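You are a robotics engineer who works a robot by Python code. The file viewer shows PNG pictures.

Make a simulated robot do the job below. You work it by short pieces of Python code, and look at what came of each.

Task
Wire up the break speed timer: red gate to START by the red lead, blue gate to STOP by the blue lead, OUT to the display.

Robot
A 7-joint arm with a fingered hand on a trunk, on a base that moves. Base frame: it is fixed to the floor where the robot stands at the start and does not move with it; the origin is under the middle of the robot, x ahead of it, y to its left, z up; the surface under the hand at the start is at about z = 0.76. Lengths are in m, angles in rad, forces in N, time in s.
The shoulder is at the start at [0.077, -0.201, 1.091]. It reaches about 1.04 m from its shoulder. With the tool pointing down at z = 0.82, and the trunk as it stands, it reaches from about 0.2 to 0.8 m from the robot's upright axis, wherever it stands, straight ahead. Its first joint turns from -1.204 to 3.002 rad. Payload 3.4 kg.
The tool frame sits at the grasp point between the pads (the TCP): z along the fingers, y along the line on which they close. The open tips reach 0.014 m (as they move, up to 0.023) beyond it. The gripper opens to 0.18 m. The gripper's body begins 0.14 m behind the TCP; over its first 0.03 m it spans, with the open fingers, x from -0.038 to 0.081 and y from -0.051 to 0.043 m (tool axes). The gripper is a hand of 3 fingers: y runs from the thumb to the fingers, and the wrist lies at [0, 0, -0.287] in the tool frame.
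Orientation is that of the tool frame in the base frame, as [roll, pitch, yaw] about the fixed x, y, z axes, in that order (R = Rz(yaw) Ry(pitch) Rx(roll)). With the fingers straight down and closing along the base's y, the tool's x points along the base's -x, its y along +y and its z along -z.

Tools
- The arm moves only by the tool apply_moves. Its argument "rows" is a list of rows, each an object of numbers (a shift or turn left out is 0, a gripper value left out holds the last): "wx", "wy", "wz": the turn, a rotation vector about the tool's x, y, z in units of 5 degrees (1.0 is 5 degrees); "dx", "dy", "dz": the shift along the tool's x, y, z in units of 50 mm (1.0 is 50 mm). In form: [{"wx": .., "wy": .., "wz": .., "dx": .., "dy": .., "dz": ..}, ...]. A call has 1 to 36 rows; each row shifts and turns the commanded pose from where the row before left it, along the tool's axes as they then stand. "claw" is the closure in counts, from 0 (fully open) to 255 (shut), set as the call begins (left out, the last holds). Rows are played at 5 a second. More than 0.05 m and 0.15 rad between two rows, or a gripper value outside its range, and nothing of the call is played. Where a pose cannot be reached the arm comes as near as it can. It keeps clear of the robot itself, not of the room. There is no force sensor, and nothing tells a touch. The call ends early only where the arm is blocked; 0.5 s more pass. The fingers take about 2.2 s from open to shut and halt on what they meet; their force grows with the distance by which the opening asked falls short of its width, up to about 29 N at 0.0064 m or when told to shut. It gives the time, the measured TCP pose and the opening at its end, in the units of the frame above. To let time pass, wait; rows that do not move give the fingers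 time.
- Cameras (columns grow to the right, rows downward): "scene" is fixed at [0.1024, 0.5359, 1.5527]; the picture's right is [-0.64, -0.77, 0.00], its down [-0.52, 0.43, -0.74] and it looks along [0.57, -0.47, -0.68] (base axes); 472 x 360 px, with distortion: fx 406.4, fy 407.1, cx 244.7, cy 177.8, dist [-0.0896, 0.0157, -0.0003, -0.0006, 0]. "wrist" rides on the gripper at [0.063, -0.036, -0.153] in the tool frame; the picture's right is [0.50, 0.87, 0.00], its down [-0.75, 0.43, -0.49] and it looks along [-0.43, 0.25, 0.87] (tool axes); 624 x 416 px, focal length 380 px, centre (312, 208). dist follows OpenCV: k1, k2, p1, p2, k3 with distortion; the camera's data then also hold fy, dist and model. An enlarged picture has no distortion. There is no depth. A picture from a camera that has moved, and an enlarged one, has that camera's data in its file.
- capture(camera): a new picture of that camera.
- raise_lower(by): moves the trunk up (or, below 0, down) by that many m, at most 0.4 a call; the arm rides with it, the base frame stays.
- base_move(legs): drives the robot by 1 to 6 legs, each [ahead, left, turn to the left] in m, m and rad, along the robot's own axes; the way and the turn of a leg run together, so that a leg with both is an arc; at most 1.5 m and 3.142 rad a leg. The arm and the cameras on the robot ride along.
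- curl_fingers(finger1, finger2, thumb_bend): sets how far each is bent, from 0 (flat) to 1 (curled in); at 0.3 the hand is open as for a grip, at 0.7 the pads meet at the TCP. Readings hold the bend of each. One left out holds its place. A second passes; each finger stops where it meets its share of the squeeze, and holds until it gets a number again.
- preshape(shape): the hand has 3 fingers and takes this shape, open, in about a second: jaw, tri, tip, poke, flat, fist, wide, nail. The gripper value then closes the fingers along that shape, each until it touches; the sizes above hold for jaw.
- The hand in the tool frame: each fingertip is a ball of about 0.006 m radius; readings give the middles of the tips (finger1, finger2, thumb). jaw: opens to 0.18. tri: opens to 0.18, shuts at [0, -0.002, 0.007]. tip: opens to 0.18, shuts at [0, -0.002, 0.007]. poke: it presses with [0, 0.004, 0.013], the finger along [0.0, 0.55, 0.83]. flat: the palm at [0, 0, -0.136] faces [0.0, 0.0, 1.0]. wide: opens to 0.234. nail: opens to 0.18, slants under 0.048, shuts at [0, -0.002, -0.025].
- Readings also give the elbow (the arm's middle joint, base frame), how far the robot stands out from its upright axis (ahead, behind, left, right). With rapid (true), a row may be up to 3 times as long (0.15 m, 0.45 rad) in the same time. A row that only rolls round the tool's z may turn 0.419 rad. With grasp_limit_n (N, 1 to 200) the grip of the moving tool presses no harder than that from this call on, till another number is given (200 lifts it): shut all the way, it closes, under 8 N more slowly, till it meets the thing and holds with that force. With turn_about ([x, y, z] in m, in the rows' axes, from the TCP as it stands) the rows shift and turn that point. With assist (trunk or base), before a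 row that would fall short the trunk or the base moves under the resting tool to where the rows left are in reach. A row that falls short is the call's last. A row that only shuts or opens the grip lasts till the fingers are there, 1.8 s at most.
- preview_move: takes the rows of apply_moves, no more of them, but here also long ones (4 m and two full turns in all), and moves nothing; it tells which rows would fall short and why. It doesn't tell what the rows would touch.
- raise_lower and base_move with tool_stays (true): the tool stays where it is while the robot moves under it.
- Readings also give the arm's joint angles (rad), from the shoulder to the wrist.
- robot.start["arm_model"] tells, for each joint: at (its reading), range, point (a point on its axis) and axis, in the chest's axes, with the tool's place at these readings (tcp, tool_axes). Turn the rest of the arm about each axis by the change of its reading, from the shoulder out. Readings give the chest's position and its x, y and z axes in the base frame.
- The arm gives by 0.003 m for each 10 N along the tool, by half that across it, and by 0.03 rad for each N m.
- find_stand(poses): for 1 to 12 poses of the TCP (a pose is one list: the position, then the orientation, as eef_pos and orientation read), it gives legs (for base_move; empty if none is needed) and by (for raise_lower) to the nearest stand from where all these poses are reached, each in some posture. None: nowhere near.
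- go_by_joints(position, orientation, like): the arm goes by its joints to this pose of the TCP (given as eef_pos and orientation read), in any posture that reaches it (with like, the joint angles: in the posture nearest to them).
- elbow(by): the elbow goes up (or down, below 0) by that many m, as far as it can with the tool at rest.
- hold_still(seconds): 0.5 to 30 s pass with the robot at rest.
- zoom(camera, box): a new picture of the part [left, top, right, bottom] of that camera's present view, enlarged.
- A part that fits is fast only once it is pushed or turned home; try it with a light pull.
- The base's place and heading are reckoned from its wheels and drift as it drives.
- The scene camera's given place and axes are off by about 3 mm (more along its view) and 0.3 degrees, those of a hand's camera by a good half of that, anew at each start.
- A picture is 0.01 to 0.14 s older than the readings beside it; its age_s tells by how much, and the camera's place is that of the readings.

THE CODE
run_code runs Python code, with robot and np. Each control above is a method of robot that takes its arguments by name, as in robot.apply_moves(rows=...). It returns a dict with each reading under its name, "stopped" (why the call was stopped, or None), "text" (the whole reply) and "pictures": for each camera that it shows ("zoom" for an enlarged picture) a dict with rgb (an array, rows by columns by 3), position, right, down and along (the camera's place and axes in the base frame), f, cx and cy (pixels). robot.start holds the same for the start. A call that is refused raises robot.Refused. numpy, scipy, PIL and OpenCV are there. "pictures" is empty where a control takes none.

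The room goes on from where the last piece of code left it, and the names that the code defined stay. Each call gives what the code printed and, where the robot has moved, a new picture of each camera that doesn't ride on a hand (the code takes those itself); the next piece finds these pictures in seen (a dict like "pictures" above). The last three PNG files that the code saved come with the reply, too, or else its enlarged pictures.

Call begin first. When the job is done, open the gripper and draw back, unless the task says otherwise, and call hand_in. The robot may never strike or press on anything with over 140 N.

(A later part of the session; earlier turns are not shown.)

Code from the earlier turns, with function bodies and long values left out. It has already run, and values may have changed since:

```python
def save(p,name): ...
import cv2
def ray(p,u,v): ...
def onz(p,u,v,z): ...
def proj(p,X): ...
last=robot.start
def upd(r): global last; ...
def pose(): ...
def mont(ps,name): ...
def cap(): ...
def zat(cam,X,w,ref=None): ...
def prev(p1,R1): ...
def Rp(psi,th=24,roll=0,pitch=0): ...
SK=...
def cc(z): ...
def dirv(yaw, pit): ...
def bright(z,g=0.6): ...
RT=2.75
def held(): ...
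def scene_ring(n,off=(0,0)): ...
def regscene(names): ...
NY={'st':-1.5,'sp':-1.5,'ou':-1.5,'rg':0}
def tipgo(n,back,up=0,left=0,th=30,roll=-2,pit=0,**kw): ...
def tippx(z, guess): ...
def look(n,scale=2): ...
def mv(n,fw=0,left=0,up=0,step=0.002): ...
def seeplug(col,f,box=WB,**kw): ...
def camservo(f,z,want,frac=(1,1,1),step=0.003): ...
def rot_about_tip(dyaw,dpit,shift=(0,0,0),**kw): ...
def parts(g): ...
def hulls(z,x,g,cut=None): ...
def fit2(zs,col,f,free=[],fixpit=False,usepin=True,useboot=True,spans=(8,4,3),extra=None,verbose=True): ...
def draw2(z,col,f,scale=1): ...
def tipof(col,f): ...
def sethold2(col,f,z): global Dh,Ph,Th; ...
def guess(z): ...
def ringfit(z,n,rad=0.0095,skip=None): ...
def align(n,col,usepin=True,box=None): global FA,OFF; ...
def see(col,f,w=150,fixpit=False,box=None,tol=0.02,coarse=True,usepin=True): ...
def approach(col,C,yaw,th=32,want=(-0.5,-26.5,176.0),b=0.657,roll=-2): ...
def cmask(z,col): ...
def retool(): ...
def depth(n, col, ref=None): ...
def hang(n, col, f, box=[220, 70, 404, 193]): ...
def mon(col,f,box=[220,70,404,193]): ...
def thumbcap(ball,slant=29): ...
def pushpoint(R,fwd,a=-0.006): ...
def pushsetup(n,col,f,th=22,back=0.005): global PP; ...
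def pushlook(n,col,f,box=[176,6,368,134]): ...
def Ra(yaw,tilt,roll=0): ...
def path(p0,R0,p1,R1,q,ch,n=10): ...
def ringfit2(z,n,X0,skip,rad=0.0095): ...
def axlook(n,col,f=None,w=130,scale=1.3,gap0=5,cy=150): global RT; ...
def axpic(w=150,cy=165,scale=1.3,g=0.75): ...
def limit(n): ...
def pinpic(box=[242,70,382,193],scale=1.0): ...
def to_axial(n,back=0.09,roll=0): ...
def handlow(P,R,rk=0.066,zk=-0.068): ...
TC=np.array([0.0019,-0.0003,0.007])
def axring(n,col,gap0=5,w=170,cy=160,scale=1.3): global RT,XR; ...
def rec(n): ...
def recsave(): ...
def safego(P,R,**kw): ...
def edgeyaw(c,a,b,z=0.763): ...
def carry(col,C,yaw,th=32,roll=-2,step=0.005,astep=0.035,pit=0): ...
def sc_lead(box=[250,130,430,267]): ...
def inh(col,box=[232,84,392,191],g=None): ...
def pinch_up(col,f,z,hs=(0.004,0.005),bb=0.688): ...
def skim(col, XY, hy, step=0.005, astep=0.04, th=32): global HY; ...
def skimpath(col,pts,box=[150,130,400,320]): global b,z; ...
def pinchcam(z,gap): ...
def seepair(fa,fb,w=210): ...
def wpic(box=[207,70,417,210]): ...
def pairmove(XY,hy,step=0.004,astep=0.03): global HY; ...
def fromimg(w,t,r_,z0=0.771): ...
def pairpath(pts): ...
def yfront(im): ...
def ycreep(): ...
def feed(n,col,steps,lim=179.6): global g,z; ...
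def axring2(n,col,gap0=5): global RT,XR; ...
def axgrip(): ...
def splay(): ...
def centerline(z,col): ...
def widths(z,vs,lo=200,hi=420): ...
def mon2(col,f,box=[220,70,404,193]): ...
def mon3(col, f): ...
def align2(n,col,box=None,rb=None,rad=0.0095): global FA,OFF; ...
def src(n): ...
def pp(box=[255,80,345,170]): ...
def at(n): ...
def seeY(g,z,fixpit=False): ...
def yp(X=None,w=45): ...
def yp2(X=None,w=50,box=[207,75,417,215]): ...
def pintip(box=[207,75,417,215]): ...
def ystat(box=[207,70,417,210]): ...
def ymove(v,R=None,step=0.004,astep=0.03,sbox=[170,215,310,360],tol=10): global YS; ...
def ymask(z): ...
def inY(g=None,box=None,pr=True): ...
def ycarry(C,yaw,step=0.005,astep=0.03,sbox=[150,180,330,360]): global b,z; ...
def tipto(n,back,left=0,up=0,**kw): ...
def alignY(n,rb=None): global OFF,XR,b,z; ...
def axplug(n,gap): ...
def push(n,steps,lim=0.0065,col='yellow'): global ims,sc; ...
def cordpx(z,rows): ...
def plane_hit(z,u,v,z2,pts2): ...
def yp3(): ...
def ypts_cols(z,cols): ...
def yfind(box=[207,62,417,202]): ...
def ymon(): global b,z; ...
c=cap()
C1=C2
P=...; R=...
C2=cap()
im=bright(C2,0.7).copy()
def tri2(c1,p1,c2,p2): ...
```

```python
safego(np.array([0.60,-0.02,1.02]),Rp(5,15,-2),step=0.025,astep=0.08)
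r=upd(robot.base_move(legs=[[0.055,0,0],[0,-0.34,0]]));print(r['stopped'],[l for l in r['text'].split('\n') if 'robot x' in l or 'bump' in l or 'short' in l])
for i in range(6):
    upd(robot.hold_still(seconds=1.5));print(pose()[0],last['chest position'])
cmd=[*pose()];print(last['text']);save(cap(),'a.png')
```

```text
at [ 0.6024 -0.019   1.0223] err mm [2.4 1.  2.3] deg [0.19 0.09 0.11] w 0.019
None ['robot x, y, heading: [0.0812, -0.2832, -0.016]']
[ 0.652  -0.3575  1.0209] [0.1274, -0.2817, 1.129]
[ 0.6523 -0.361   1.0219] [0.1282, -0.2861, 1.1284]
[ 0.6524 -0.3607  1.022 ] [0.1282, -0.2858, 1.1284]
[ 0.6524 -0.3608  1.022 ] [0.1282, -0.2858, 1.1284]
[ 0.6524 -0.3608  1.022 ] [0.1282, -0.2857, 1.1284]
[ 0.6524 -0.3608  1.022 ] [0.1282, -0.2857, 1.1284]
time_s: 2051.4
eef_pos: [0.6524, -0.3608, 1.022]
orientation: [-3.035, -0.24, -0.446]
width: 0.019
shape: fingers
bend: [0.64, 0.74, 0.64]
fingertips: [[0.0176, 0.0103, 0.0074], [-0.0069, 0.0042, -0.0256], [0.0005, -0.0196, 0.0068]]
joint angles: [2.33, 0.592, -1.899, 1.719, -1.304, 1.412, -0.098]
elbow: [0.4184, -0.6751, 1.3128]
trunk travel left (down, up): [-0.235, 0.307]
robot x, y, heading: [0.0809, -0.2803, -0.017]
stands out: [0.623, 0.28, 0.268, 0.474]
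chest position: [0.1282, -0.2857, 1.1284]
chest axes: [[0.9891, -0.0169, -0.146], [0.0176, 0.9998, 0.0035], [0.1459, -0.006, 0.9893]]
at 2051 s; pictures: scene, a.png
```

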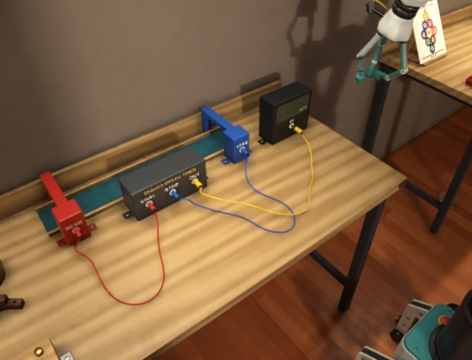

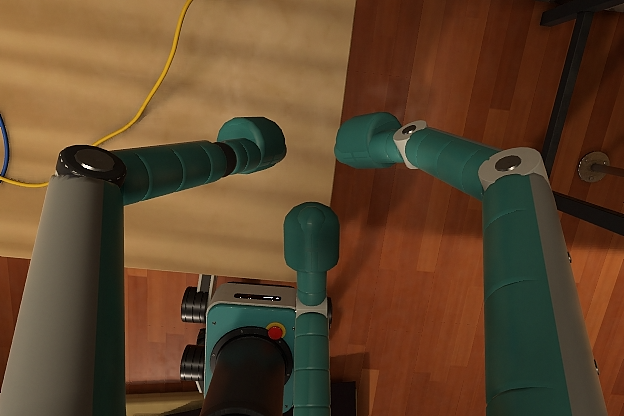

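```python
n='di';to_axial(n,back=0.125);upd(robot.hold_still(seconds=0.5))
safego(SK[n]-dirv(NY[n],0)*0.085+[0,0,0.05],Ra(NY[n],16,0),step=0.012);upd(robot.hold_still(seconds=0.7))
c=cap();z=zat('wrist',SK[n],150,c);im=bright(z,0.75).copy();u,v=proj(cc(z),SK[n]);cv2.circle(im,(int(u),int(v)),3,(255,0,255),1);mont([c,im],'a.png');print(u,v)
```

```text
every row is in reach
at [ 0.712  -0.2671  0.9204] err mm [ 1.7 -0.4  0.4] deg [-0.28  0.07  0.17] w 0.019
{'time_s': 2063.3, 'eef_pos': [0.7119, -0.2668, 0.9207], 'orientation': [-1.886, -0.005, -1.594], 'width': 0.0348, 'bend': [0.62, 0.62, 0.62], 'fingertips': [[0.0204, 0.0122, 0.008], [-0.0205, 0.0121, 0.008], [-0.0002, -0.0243, 0.007]], 'joint angles': [1.983, 0.227, -1.976, 2.157, -2.693, 1.707, 2.065]}
every row is in reach
fingertips at the last pose, as now bent (base frame): [[0.819, -0.29, 0.794], [0.82, -0.248, 0.794], [0.825, -0.269, 0.83]]
at [ 0.7495 -0.2673  0.8581] err mm [-0.8  0.5  0.1] deg [ 0.06 -0.06 -0.  ] w 0.0348
308.0347655254353 202.95139916254954
at 2066 s; pictures: scene, a.png
```

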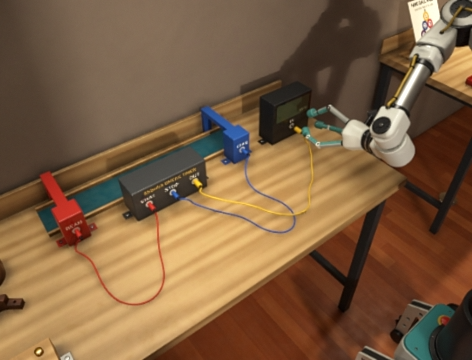

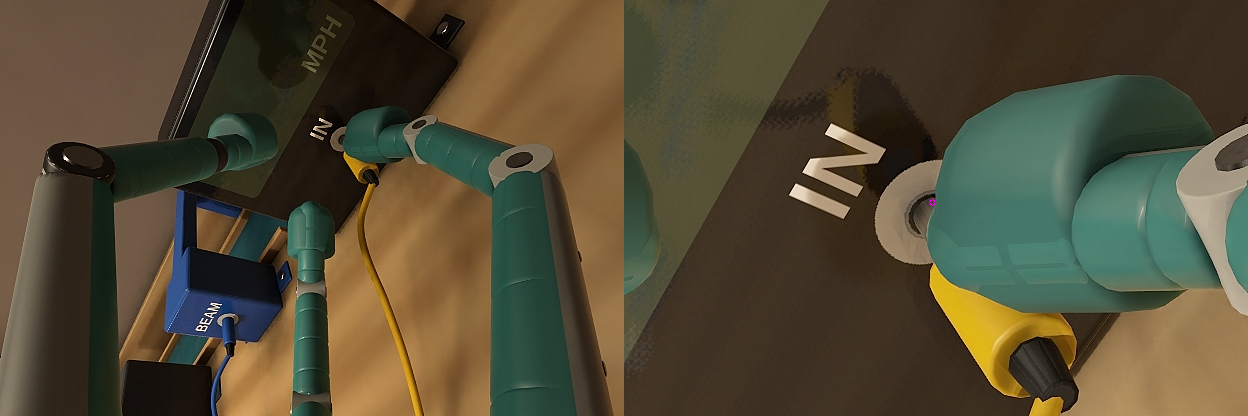

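```python
DS=np.array([0,0.0015,0])
safego(SK[n]-dirv(NY[n],0)*0.058+[0,0,0.024],Ra(NY[n],13,0),step=0.008);upd(robot.hold_still(seconds=0.7))
im=axring2(n,'yellow',gap0=18.5);DS=XR-SK[n];im=axring2(n,'yellow',gap0=18.5);mont([im,zat('scene',SK[n]-[0.05,0,0.003],70)],'a.png')
print(prev(SK[n]-dirv(NY[n],0)*0.012,Ra(NY[n],12,0)).split('\n')[0],last['joint angles'])
```

```text
at [ 0.7789 -0.2693  0.8327] err mm [ 1.6 -0.8  0.7] deg [ 0.06 -0.04  0.06] w 0.0348
2068.7 ring-tips [ 45.9   4.  -24.6] ring [ 0.8349 -0.2673  0.8079] res 0.12 lag [ 0.8 -0.4  0.7]
2068.7 ring-tips [ 45.9   4.  -24.6] ring [ 0.8349 -0.2673  0.8079] res 0.12 lag [ 0.8 -0.4  0.7]
every row is in reach [1.906, 0.058, -2.271, 1.883, -2.857, 1.573, 2.306]
at 2069 s; pictures: scene, a.png
```

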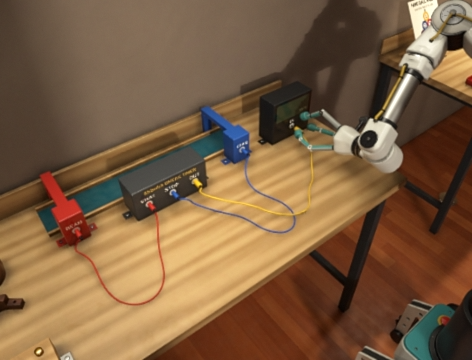

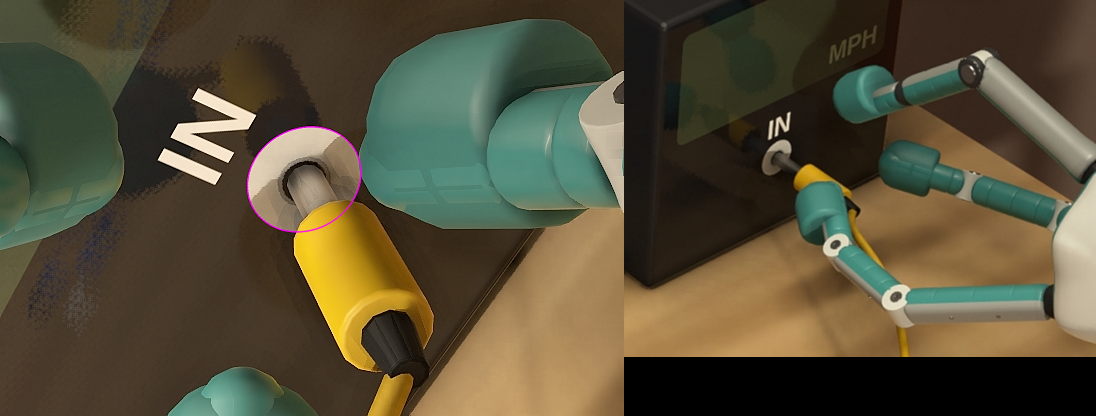

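```python
Rr=Ra(NY[n],12,0);T=XR-dirv(NY[n],0)*0.039+[0,0,0.012]
safego(T-Rr@TC,Rr,step=0.005);upd(robot.hold_still(seconds=0.6))
im=axring2(n,'yellow',gap0=18.5);DS=XR-SK[n]
mv(n,RT[0]-38,RT[1],RT[2]-0.5,step=0.004);upd(robot.hold_still(seconds=0.5))
im=axring(n,'yellow',gap0=18.5)
mont([im[:,150:650],axplug(n,18.5)[:,150:650],zat('scene',SK[n]-[0.04,0,0.003],55)],'a.png');print(last['joint angles'],robot.start['arm_model'] if False else '')
```

```text
at [ 0.7897 -0.2656  0.8201] err mm [ 0.6 -1.4 -1. ] deg [ 0.06  0.04 -0.  ] w 0.0348
2070.5 ring-tips [ 36.3  -0.2 -13.1] ring [ 0.8346 -0.2691  0.8084] res 0.13 lag [ 0.3 -0.9 -0.5]
2072.8 ring-tips [38.3 -1.6  0. ] ring [ 0.8335 -0.2684  0.8068] res 0.13 lag [-0.1  1.7 -0.3] w 0.0348
plug-tips [ 5.6 -1.9 -0.6] -0.0 1.7 ring-plug [32.7  0.3  0.7]
[1.874, -0.021, -2.347, 1.801, -2.861, 1.555, 2.382]
at 2073 s; pictures: scene, a.png
```

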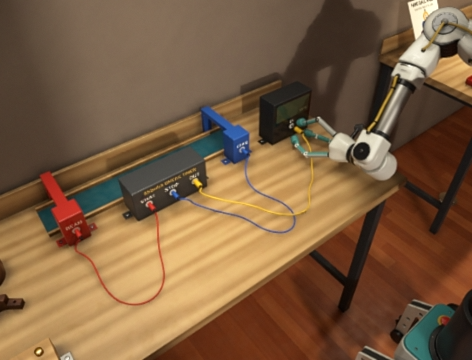

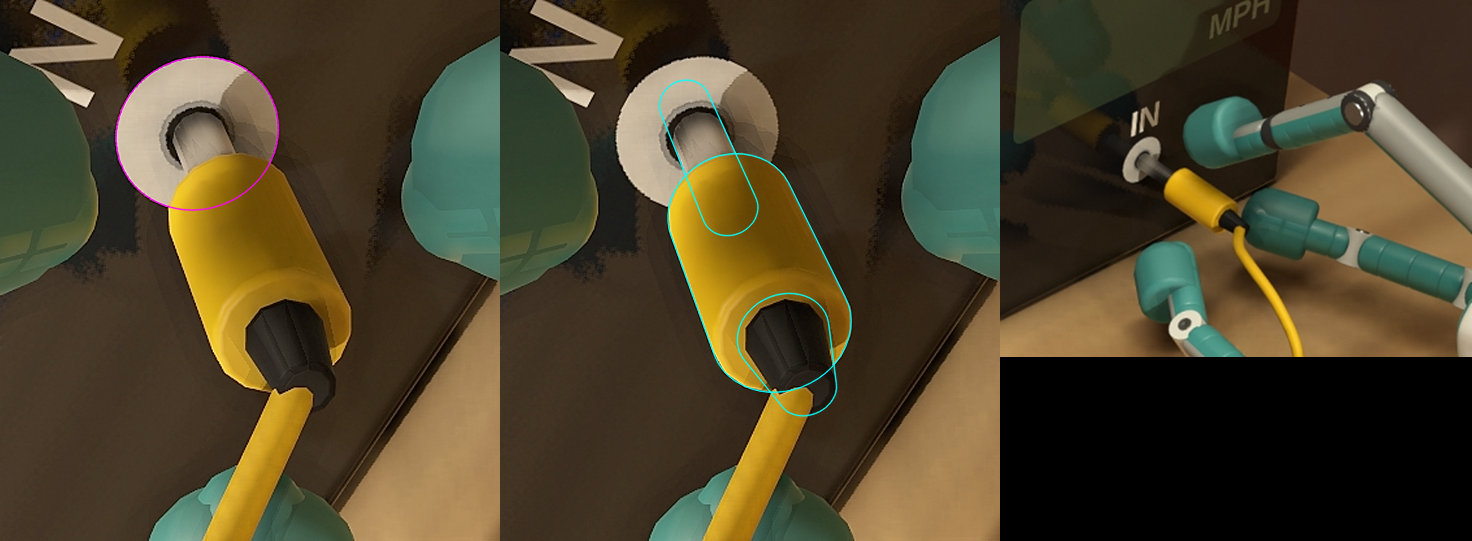

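```python
ims=[];sc=[]
mv(n,-0.3,-1.6,-0.8);axring(n,'yellow',gap0=18.5)
upd(robot.apply_moves(rows=[{}]*3,claw=228,grasp_limit_n=8));upd(robot.hold_still(seconds=0.5));rec(n)
upd(robot.apply_moves(rows=[{}]*5,claw=255,grasp_limit_n=8));upd(robot.hold_still(seconds=0.7));rec(n)
if not splay():
    mv(n,1.0,0,1.2)
    limit(16);upd(robot.hold_still(seconds=0.7));rec(n)
recsave();im=axring(n,'yellow',gap0=18.5);save(dict(rgb=axplug(n,19.5)),'b.png')
```

```text
2073.9 ring-tips [38.   0.1  0.4] ring [ 0.8344 -0.2703  0.8077] res 0.12 lag [0.9 2.2 0.8] w 0.0348
2075.7 [[0.0145, 0.0077, 0.0069], [-0.0144, 0.0076, 0.0071], [0.0003, -0.0158, 0.0082]] 0.0177 at [-40.2   2.7  -2.1] lag [1.  2.3 0.8]
2078.6 [[0.0102, 0.0062, 0.0086], [-0.0106, 0.0061, 0.0081], [-0.0001, -0.0079, 0.0075]] 0.0057 at [-40.1   2.7  -1.9] lag [1.1 2.3 1. ]
2081.2 [[0.0102, 0.0062, 0.0086], [-0.0102, 0.0073, 0.0085], [-0.0004, -0.0062, 0.0051]] 0.0064 at [-39.7   0.7   0. ] lag [0.5 0.3 1.7]
2081.2 ring-tips [36.7  0.5 -1.4] ring [ 0.8337 -0.2683  0.8072] res 0.13 lag [0.5 0.3 1.7] w 0.0064
plug-tips [ 2.2 -1.1 -1.2] 1.9 0.4 ring-plug [34.5  1.7 -0.2]
at 2081 s; pictures: scene, a.png, b.png
```

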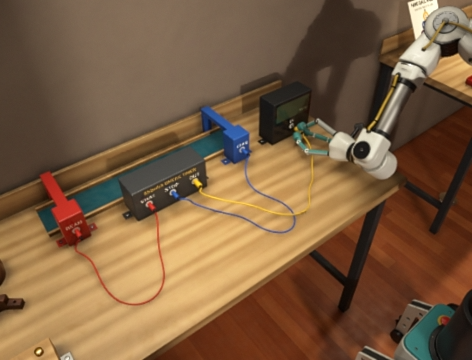

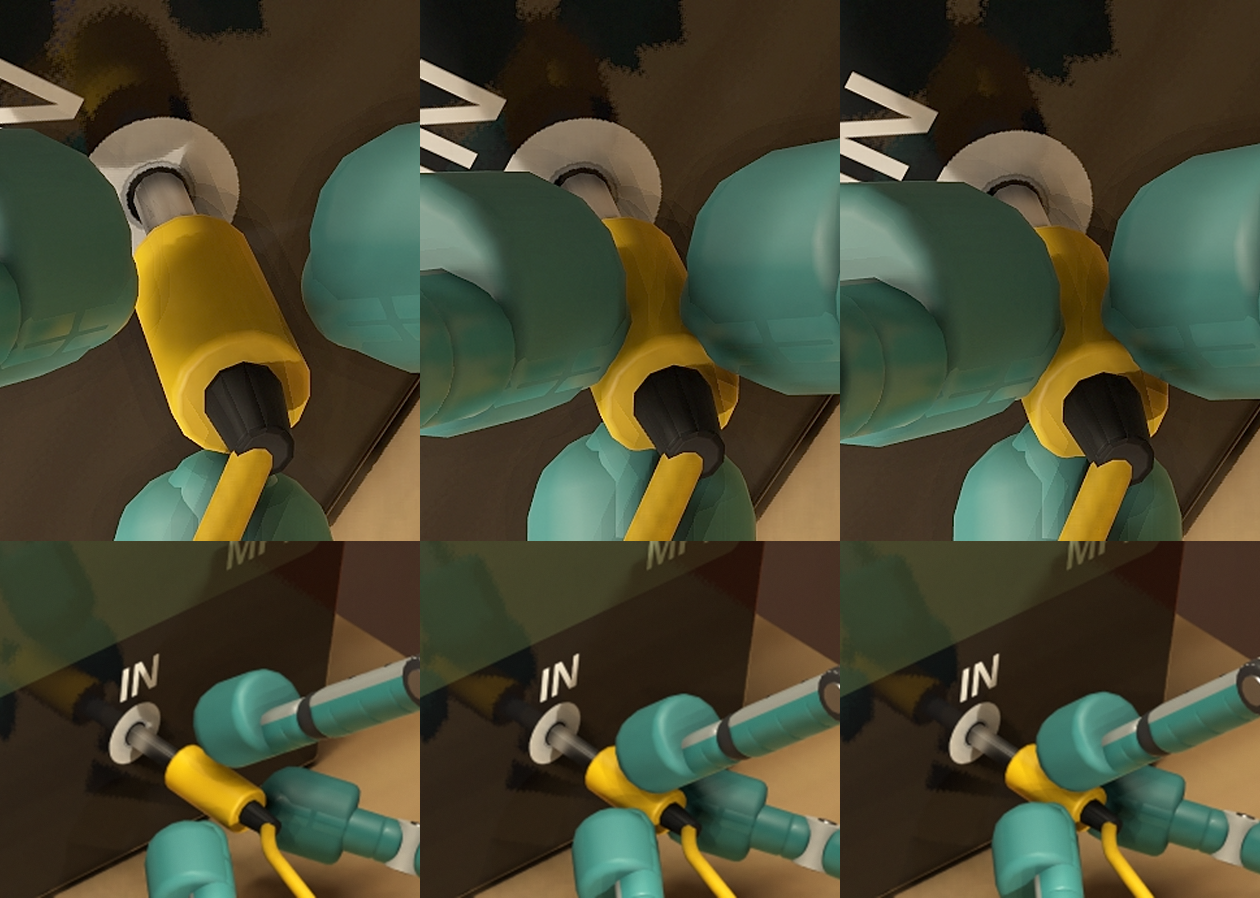

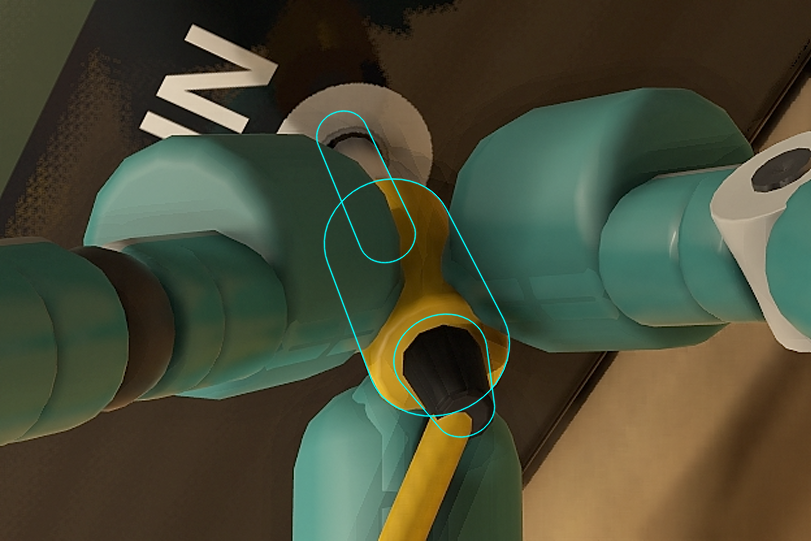

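```python
push(n,[(2.5,0.4,0.3),(3,0,0.2),(3,0,0.2),(2.5,0,0.3)],lim=0.0048)
```

```text
2082.3 [[0.008, 0.0059, 0.0082], [-0.0102, 0.0073, 0.0085], [-0.0004, -0.0062, 0.0051]] 0.0065 at [-39.7   0.6  -1.7] lag [-2.  -0.1 -0.3]
2082.3 ring-tips [35.9  0.4 -1.1] ring [ 0.8336 -0.2686  0.808 ] res 0.13 lag [-2.  -0.2 -0.3] w 0.0065
2083.8 [[0.0085, 0.0062, 0.0081], [-0.0102, 0.0073, 0.0085], [0.0004, -0.0077, 0.0061]] 0.0067 at [-36.2   3.3  -0.2] lag [-1.5  2.6  1. ]
2083.8 ring-tips [33.4  0.2 -1.5] ring [ 0.8349 -0.269   0.8078] res 0.11 lag [-1.6  2.5  1. ] w 0.0067
2085.1 [[0.01, 0.0058, 0.0079], [-0.0102, 0.0073, 0.0085], [-0.0003, -0.0061, 0.0057]] 0.0067 at [-34.1   2.6  -0.8] lag [-2.4  1.9  0.2]
2085.1 ring-tips [30.7 -0.1 -2. ] ring [ 0.8353 -0.2679  0.8074] res 0.12 lag [-2.4  1.9  0.2] w 0.0067
2086.2 [[0.0091, 0.0059, 0.0081], [-0.0102, 0.0073, 0.0085], [0.0002, -0.0061, 0.0058]] 0.0068 at [-33.3   2.4   1.2] lag [-4.1  1.7  1.9]
2086.2 ring-tips [30.2  0.  -1.9] ring [ 0.835  -0.2679  0.8076] res 0.12 lag [-4.1  1.6  1.9] w 0.0068
at 2086 s; pictures: scene, a.png
```

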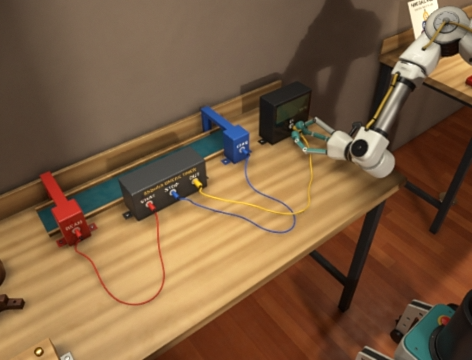

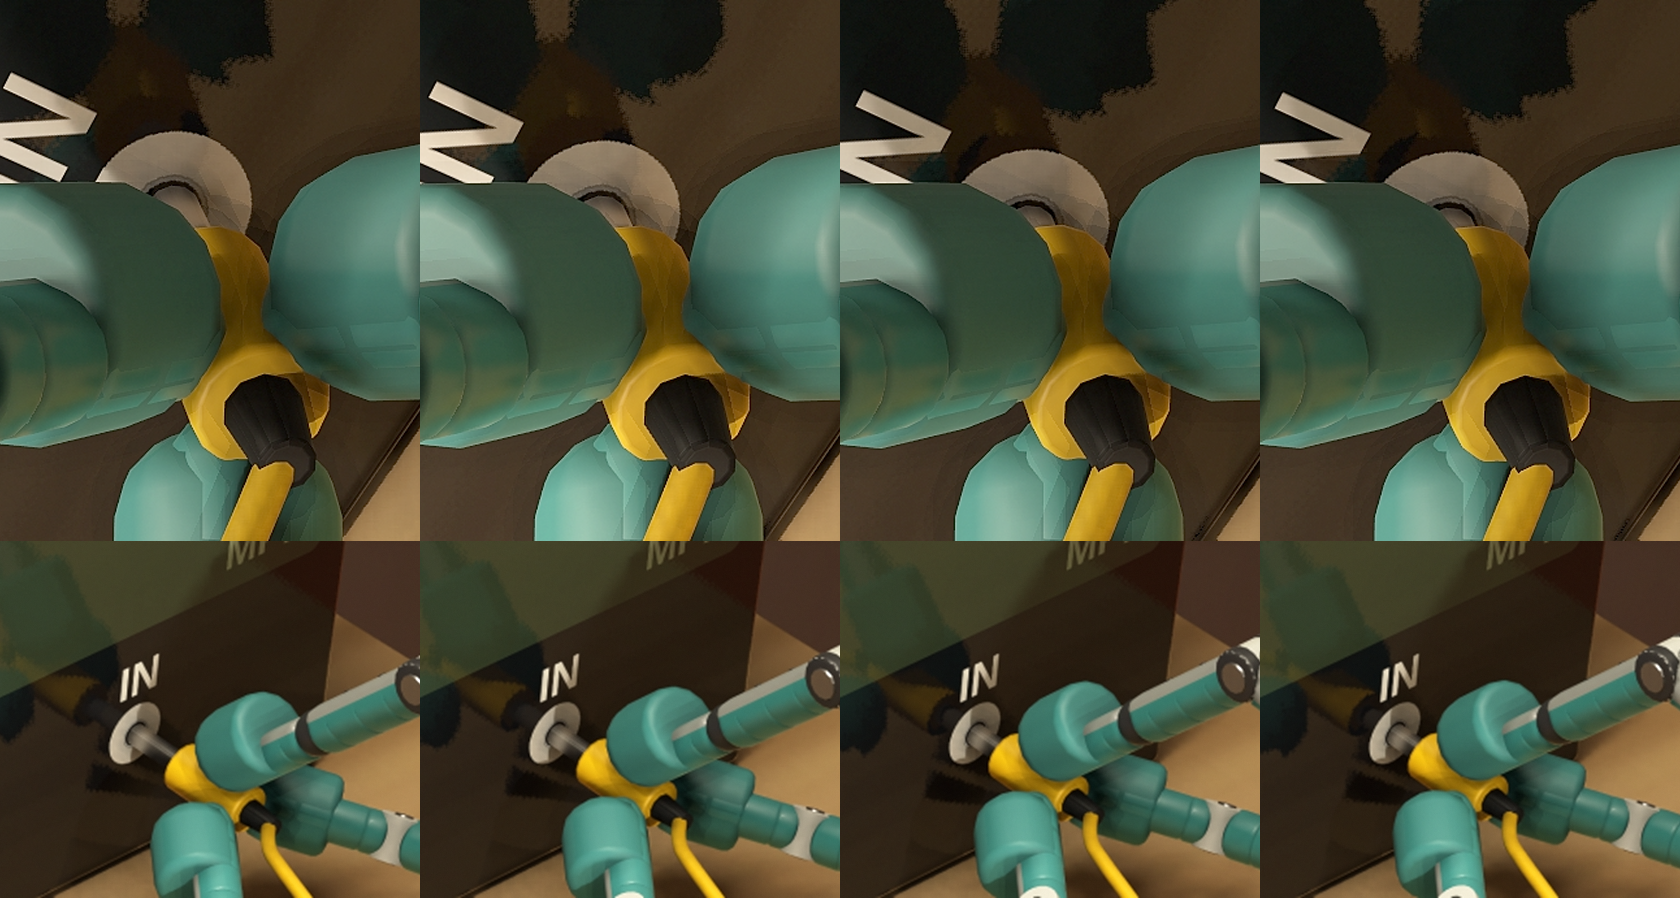

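```python
save(dict(rgb=axplug(n,13.5)),'b.png')
push(n,[(1,0,0.8),(1,0,0.6),(1,0,0),(1,0,0)],lim=0.0072)
```

```text
plug-tips [ 3.2 -0.6 -1.9] -0.1 1.7 ring-plug [26.9  0.6  0. ]
2087.0 [[0.0091, 0.0059, 0.0081], [-0.0102, 0.0073, 0.0085], [-0.0002, -0.0063, 0.0055]] 0.0068 at [-32.2   2.2   0.3] lag [-4.   1.5  0.2]
2087.0 ring-tips [29.4  0.2 -2.3] ring [ 0.8351 -0.2691  0.8075] res 0.13 lag [-4.   1.4  0.2] w 0.0068
2087.8 [[0.009, 0.0068, 0.0074], [-0.0102, 0.0073, 0.0085], [-0.0002, -0.0063, 0.0055]] 0.0068 at [-31.9   2.1   0.5] lag [-4.7  1.5 -0.2]
2087.8 ring-tips [29.5  0.4 -2.7] ring [ 0.8355 -0.269   0.8073] res 0.14 lag [-4.7  1.3 -0.2] w 0.0068
2088.8 [[0.009, 0.0068, 0.0074], [-0.0102, 0.0073, 0.0085], [-0.0002, -0.0063, 0.0055]] 0.0069 at [-31.4   2.3   0.7] lag [-5.2  1.7 -0. ]
2088.8 ring-tips [28.4  0.3 -2.8] ring [ 0.8339 -0.268   0.8076] res 0.11 lag [-5.2  1.5 -0. ] w 0.0069
2089.9 [[0.0094, 0.0072, 0.0072], [-0.0102, 0.0073, 0.0085], [-0.0002, -0.0063, 0.0055]] 0.007 at [-30.    2.4   1.2] lag [-4.8  1.8  0.5]
2089.9 ring-tips [28.1  0.2 -2.6] ring [ 0.834  -0.268   0.8075] res 0.12 lag [-4.8  1.7  0.5] w 0.007
at 2090 s; pictures: scene, b.png, a.png
```

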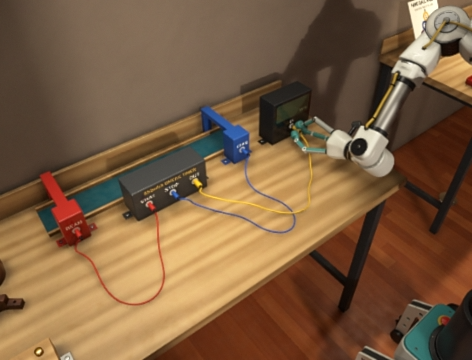

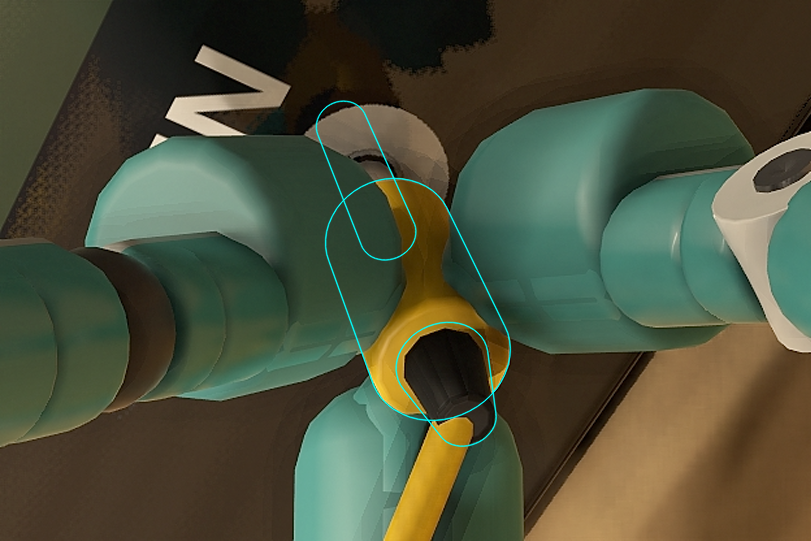

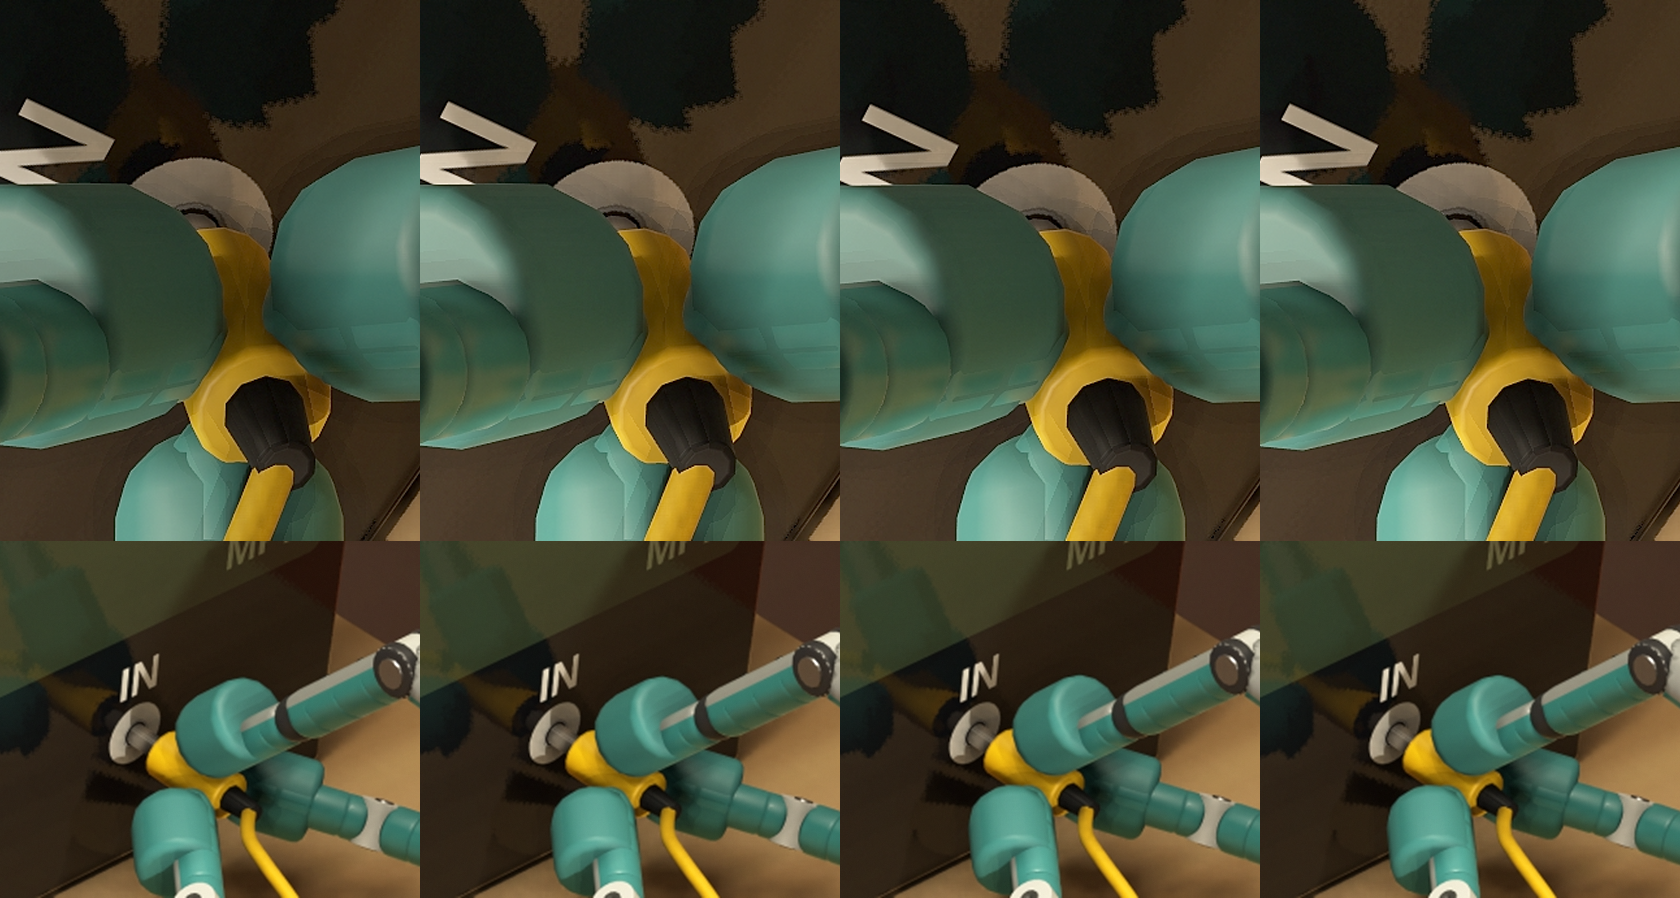

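```python
push(n,[(1,0,0.6),(1,0,0.3),(1,0,0),(1,0,0)],lim=0.0072)
```

```text
2090.7 [[0.0094, 0.0072, 0.0072], [-0.0102, 0.0073, 0.0085], [-0.0002, -0.0063, 0.0055]] 0.007 at [-29.6   2.3   1.2] lag [-5.4  1.6 -0.1]
2090.7 ring-tips [28.   0.4 -2.8] ring [ 0.8353 -0.268   0.8075] res 0.11 lag [-5.4  1.5 -0.1] w 0.007
2091.6 [[0.0094, 0.0072, 0.0072], [-0.0102, 0.0073, 0.0085], [-0.0002, -0.0063, 0.0055]] 0.0071 at [-28.9   2.1   0.6] lag [-5.7  1.5 -1. ]
2091.6 ring-tips [25.7  0.1 -3.3] ring [ 0.8352 -0.268   0.8063] res 0.15 lag [-5.7  1.3 -1. ] w 0.0071
2092.6 [[0.0094, 0.0072, 0.0072], [-0.0102, 0.0073, 0.0085], [-0.0002, -0.0063, 0.0055]] 0.0071 at [-26.3   1.7   1. ] lag [-4.1  1.1 -0.6]
2092.6 ring-tips [23.9  0.4 -3.5] ring [ 0.8347 -0.2676  0.8078] res 0.13 lag [-4.1  1.  -0.6] w 0.0071
2093.7 [[0.0094, 0.0072, 0.0072], [-0.0102, 0.0073, 0.0085], [-0.0002, -0.0063, 0.0055]] 0.0071 at [-25.5   2.3   1. ] lag [-4.3  1.6 -0.6]
2093.7 ring-tips [23.   0.3 -3.4] ring [ 0.8348 -0.2688  0.807 ] res 0.14 lag [-4.3  1.5 -0.6] w 0.0071
at 2094 s; pictures: scene, a.png
```

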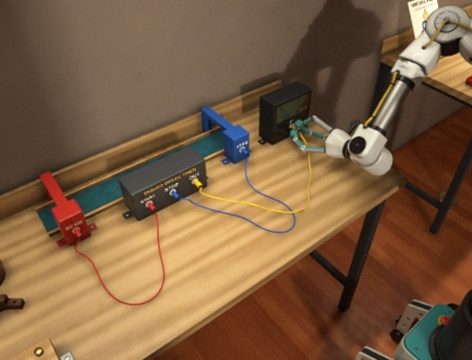

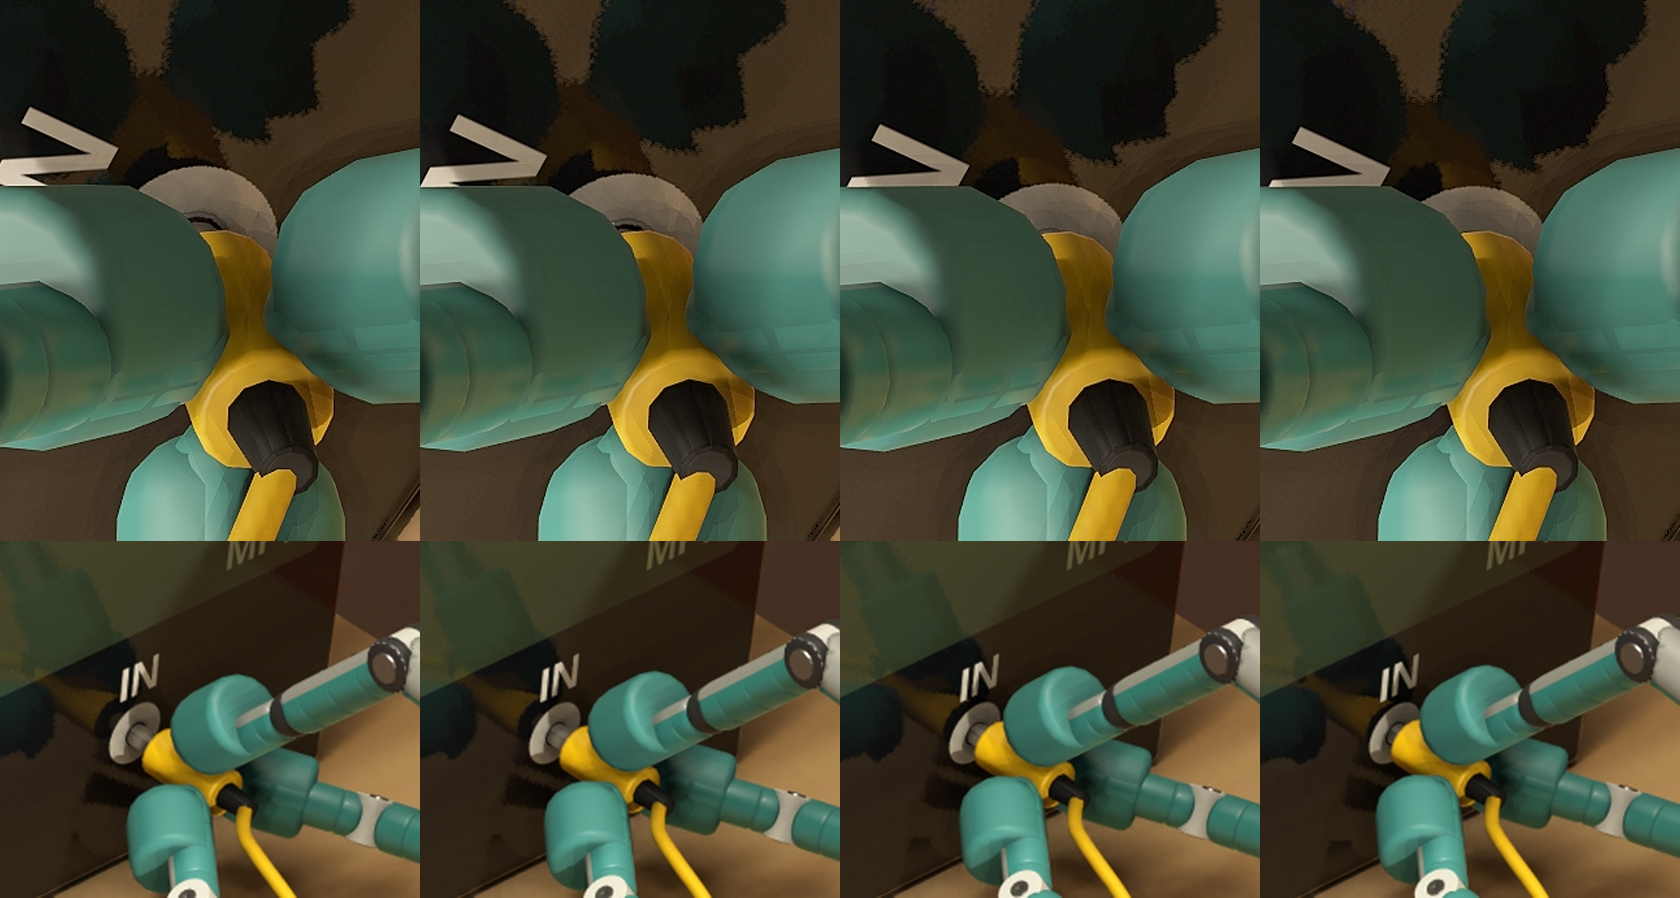

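```python
push(n,[(1.5,0,0),(1.5,0,0),(1.5,0,0),(1.5,0,0),(1.5,0,0),(1.2,0,0)],lim=0.0068)
```

```text
2094.9 [[0.0094, 0.0072, 0.0072], [-0.0102, 0.0073, 0.0085], [-0.0002, -0.0063, 0.0055]] 0.0071 at [-24.2   2.7   0.2] lag [-4.5  2.1 -1.4]
2094.9 ring-tips [21.8  0.1 -3.3] ring [ 0.8343 -0.2695  0.8071] res 0.11 lag [-4.5  1.9 -1.4] w 0.0071
2095.9 [[0.0094, 0.0072, 0.0072], [-0.0102, 0.0073, 0.0085], [-0.0002, -0.0063, 0.0055]] 0.0071 at [-22.3   1.7   1.7] lag [-4.1  1.1  0.1]
2095.9 ring-tips [19.5  0.1 -3.1] ring [ 0.834  -0.2687  0.8069] res 0.14 lag [-4.1  1.   0.1] w 0.0071
2097.0 [[0.0094, 0.0072, 0.0072], [-0.0102, 0.0073, 0.0085], [-0.0002, -0.0063, 0.0055]] 0.0071 at [-21.    2.7   0.9] lag [-4.3  2.  -0.7]
2097.0 ring-tips [17.8 -0.2 -3.1] ring [ 0.8339 -0.2687  0.807 ] res 0.1 lag [-4.3  1.9 -0.7] w 0.0071
2098.1 [[0.0094, 0.0072, 0.0072], [-0.0102, 0.0073, 0.0085], [-0.0002, -0.0063, 0.0055]] 0.0071 at [-19.7   2.5   1.7] lag [-4.5  1.9  0.1]
2098.1 ring-tips [16.6 -0.  -3.2] ring [ 0.8339 -0.2692  0.8072] res 0.09 lag [-4.5  1.8  0.1] w 0.0071
2098.9 [[0.0094, 0.0072, 0.0072], [-0.0102, 0.0073, 0.0085], [-0.0002, -0.0063, 0.0055]] 0.0071 at [-19.5   2.5   1.6] lag [-5.8  1.9 -0. ]
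2098.9 ring-tips [16.5  0.  -3.2] ring [ 0.834  -0.2692  0.8072] res 0.09 lag [-5.8  1.8 -0. ] w 0.0071
!!! LARGE ERROR [-0.0068  0.0021  0.0001] [0.1643 0.5952 0.0575]
2099.8 [[0.0094, 0.0072, 0.0072], [-0.0096, 0.0065, 0.0073], [-0.0002, -0.0063, 0.0055]] 0.007 at [-19.2   2.7   1.6] lag [-6.7  2.1 -0. ]
2099.8 ring-tips [15.9 -0.2 -3. ] ring [ 0.8339 -0.2684  0.8074] res 0.09 lag [-6.7  2.  -0. ] w 0.007
at 2100 s; pictures: scene, a.png
```

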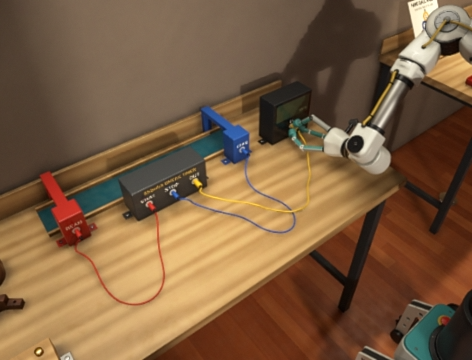

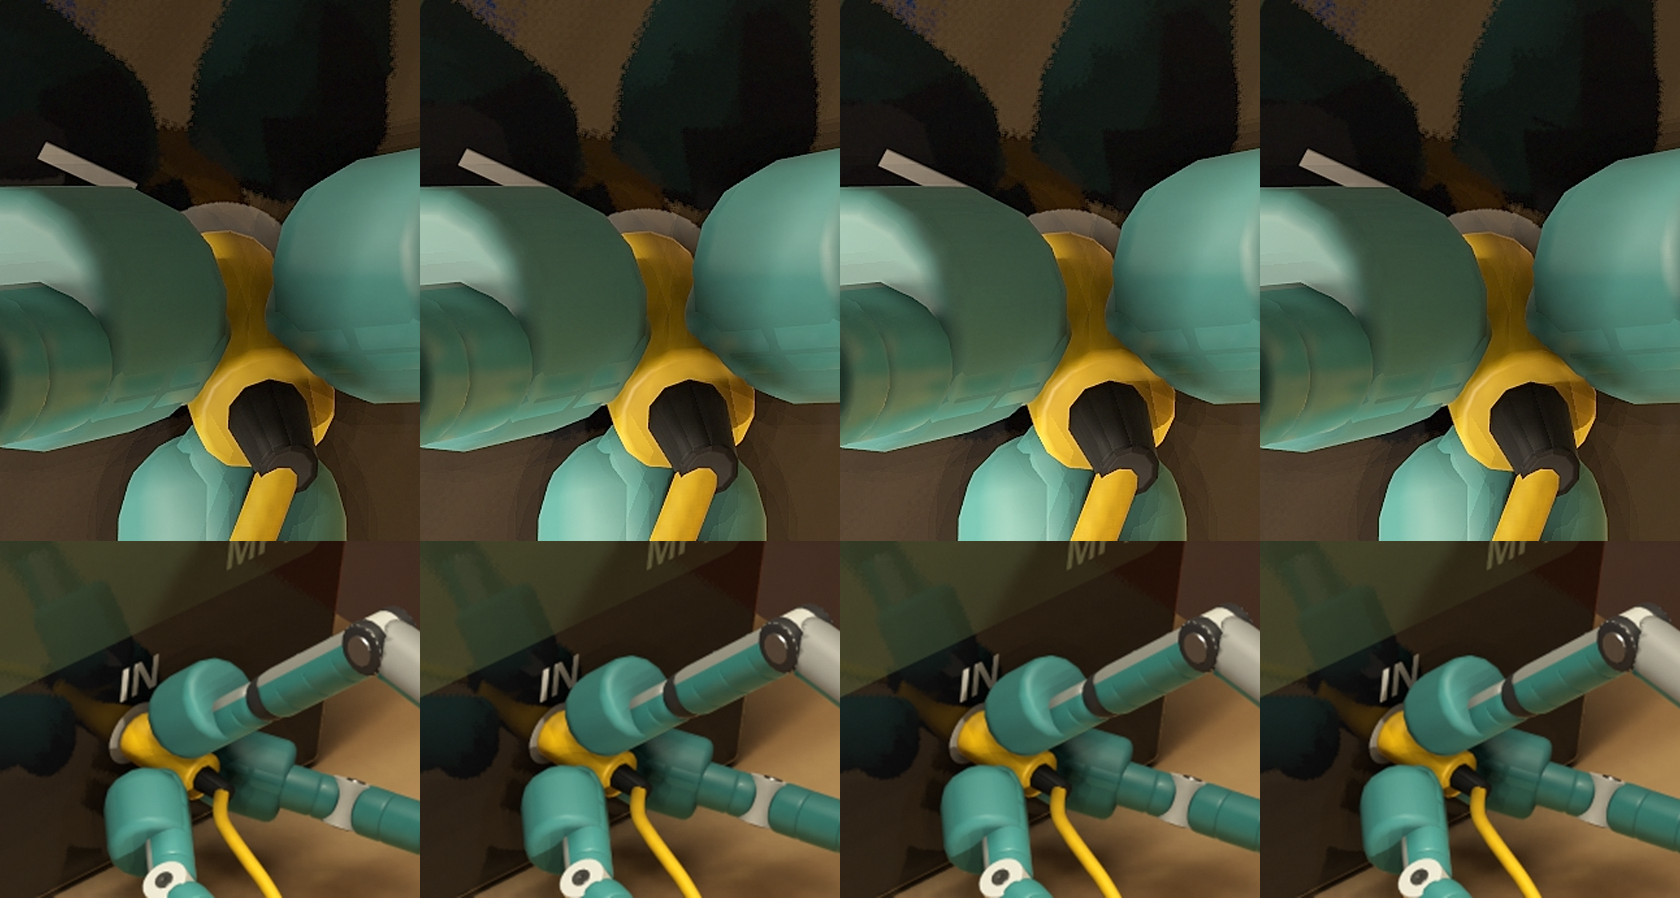

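```python
ims=[];sc=[]
mv(n,-7.8,0,-1.3);rec(n);axring(n,'yellow',gap0=0)
mv(n,-2.3,0,0);rec(n);axring(n,'yellow',gap0=0)
mv(n,8.5,0,1.0);axring(n,'yellow',gap0=0);mv(n,-6.2,0,-1.2)
upd(robot.apply_moves(rows=[{}]*4,claw=200));upd(robot.hold_still(seconds=0.6));rec(n);axring(n,'yellow',gap0=0);recsave()
im=axplug(n,0)
mv(n,-5,0,25,step=0.005);mv(n,-15,0,25,step=0.008);mv(n,-50,0,50,step=0.015)
mont([im,zat('scene',SK[n]-[0.02,0,0.003],40)],'b.png')
```

```text
2101.3 [[0.0094, 0.0072, 0.0072], [-0.0095, 0.0072, 0.0074], [-0.0002, -0.0063, 0.0055]] 0.0073 at [-20.8   1.8   1.3] lag [-0.5  1.   1. ]
2101.3 ring-tips [17.3  0.1 -3.1] ring [ 0.8344 -0.2694  0.8076] res 0.1 lag [-0.5  1.   1. ] w 0.0073
2102.5 [[0.0089, 0.0065, 0.0068], [-0.0095, 0.0072, 0.0074], [-0.0002, -0.0063, 0.0055]] 0.007 at [-21.8   1.    1.8] lag [0.8 0.2 1.5]
2102.5 ring-tips [16.9  0.2 -2.8] ring [ 0.8337 -0.2687  0.8067] res 0.12 lag [0.8 0.2 1.5] w 0.007
2104.1 ring-tips [16.   0.  -2.8] ring [ 0.8338 -0.2679  0.8074] res 0.1 lag [-6.2  2.3 -0.6] w 0.0074
2108.7 [[0.022, 0.0137, 0.0075], [-0.0218, 0.013, 0.007], [-0.0004, -0.0258, 0.0074]] 0.0386 at [-21.3   2.8   0.5] lag [-1.   2.   0.4]
2108.7 ring-tips [18.1 -0.6 -2.4] ring [ 0.8344 -0.2695  0.8077] res 0.14 lag [-1.   2.   0.4] w 0.0386
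plug-tips [ 4.6 -0.8 -2.3] -0.2 0.7 ring-plug [13.5  0.2 -0.1]
at 2115 s; pictures: scene, a.png, b.png
```

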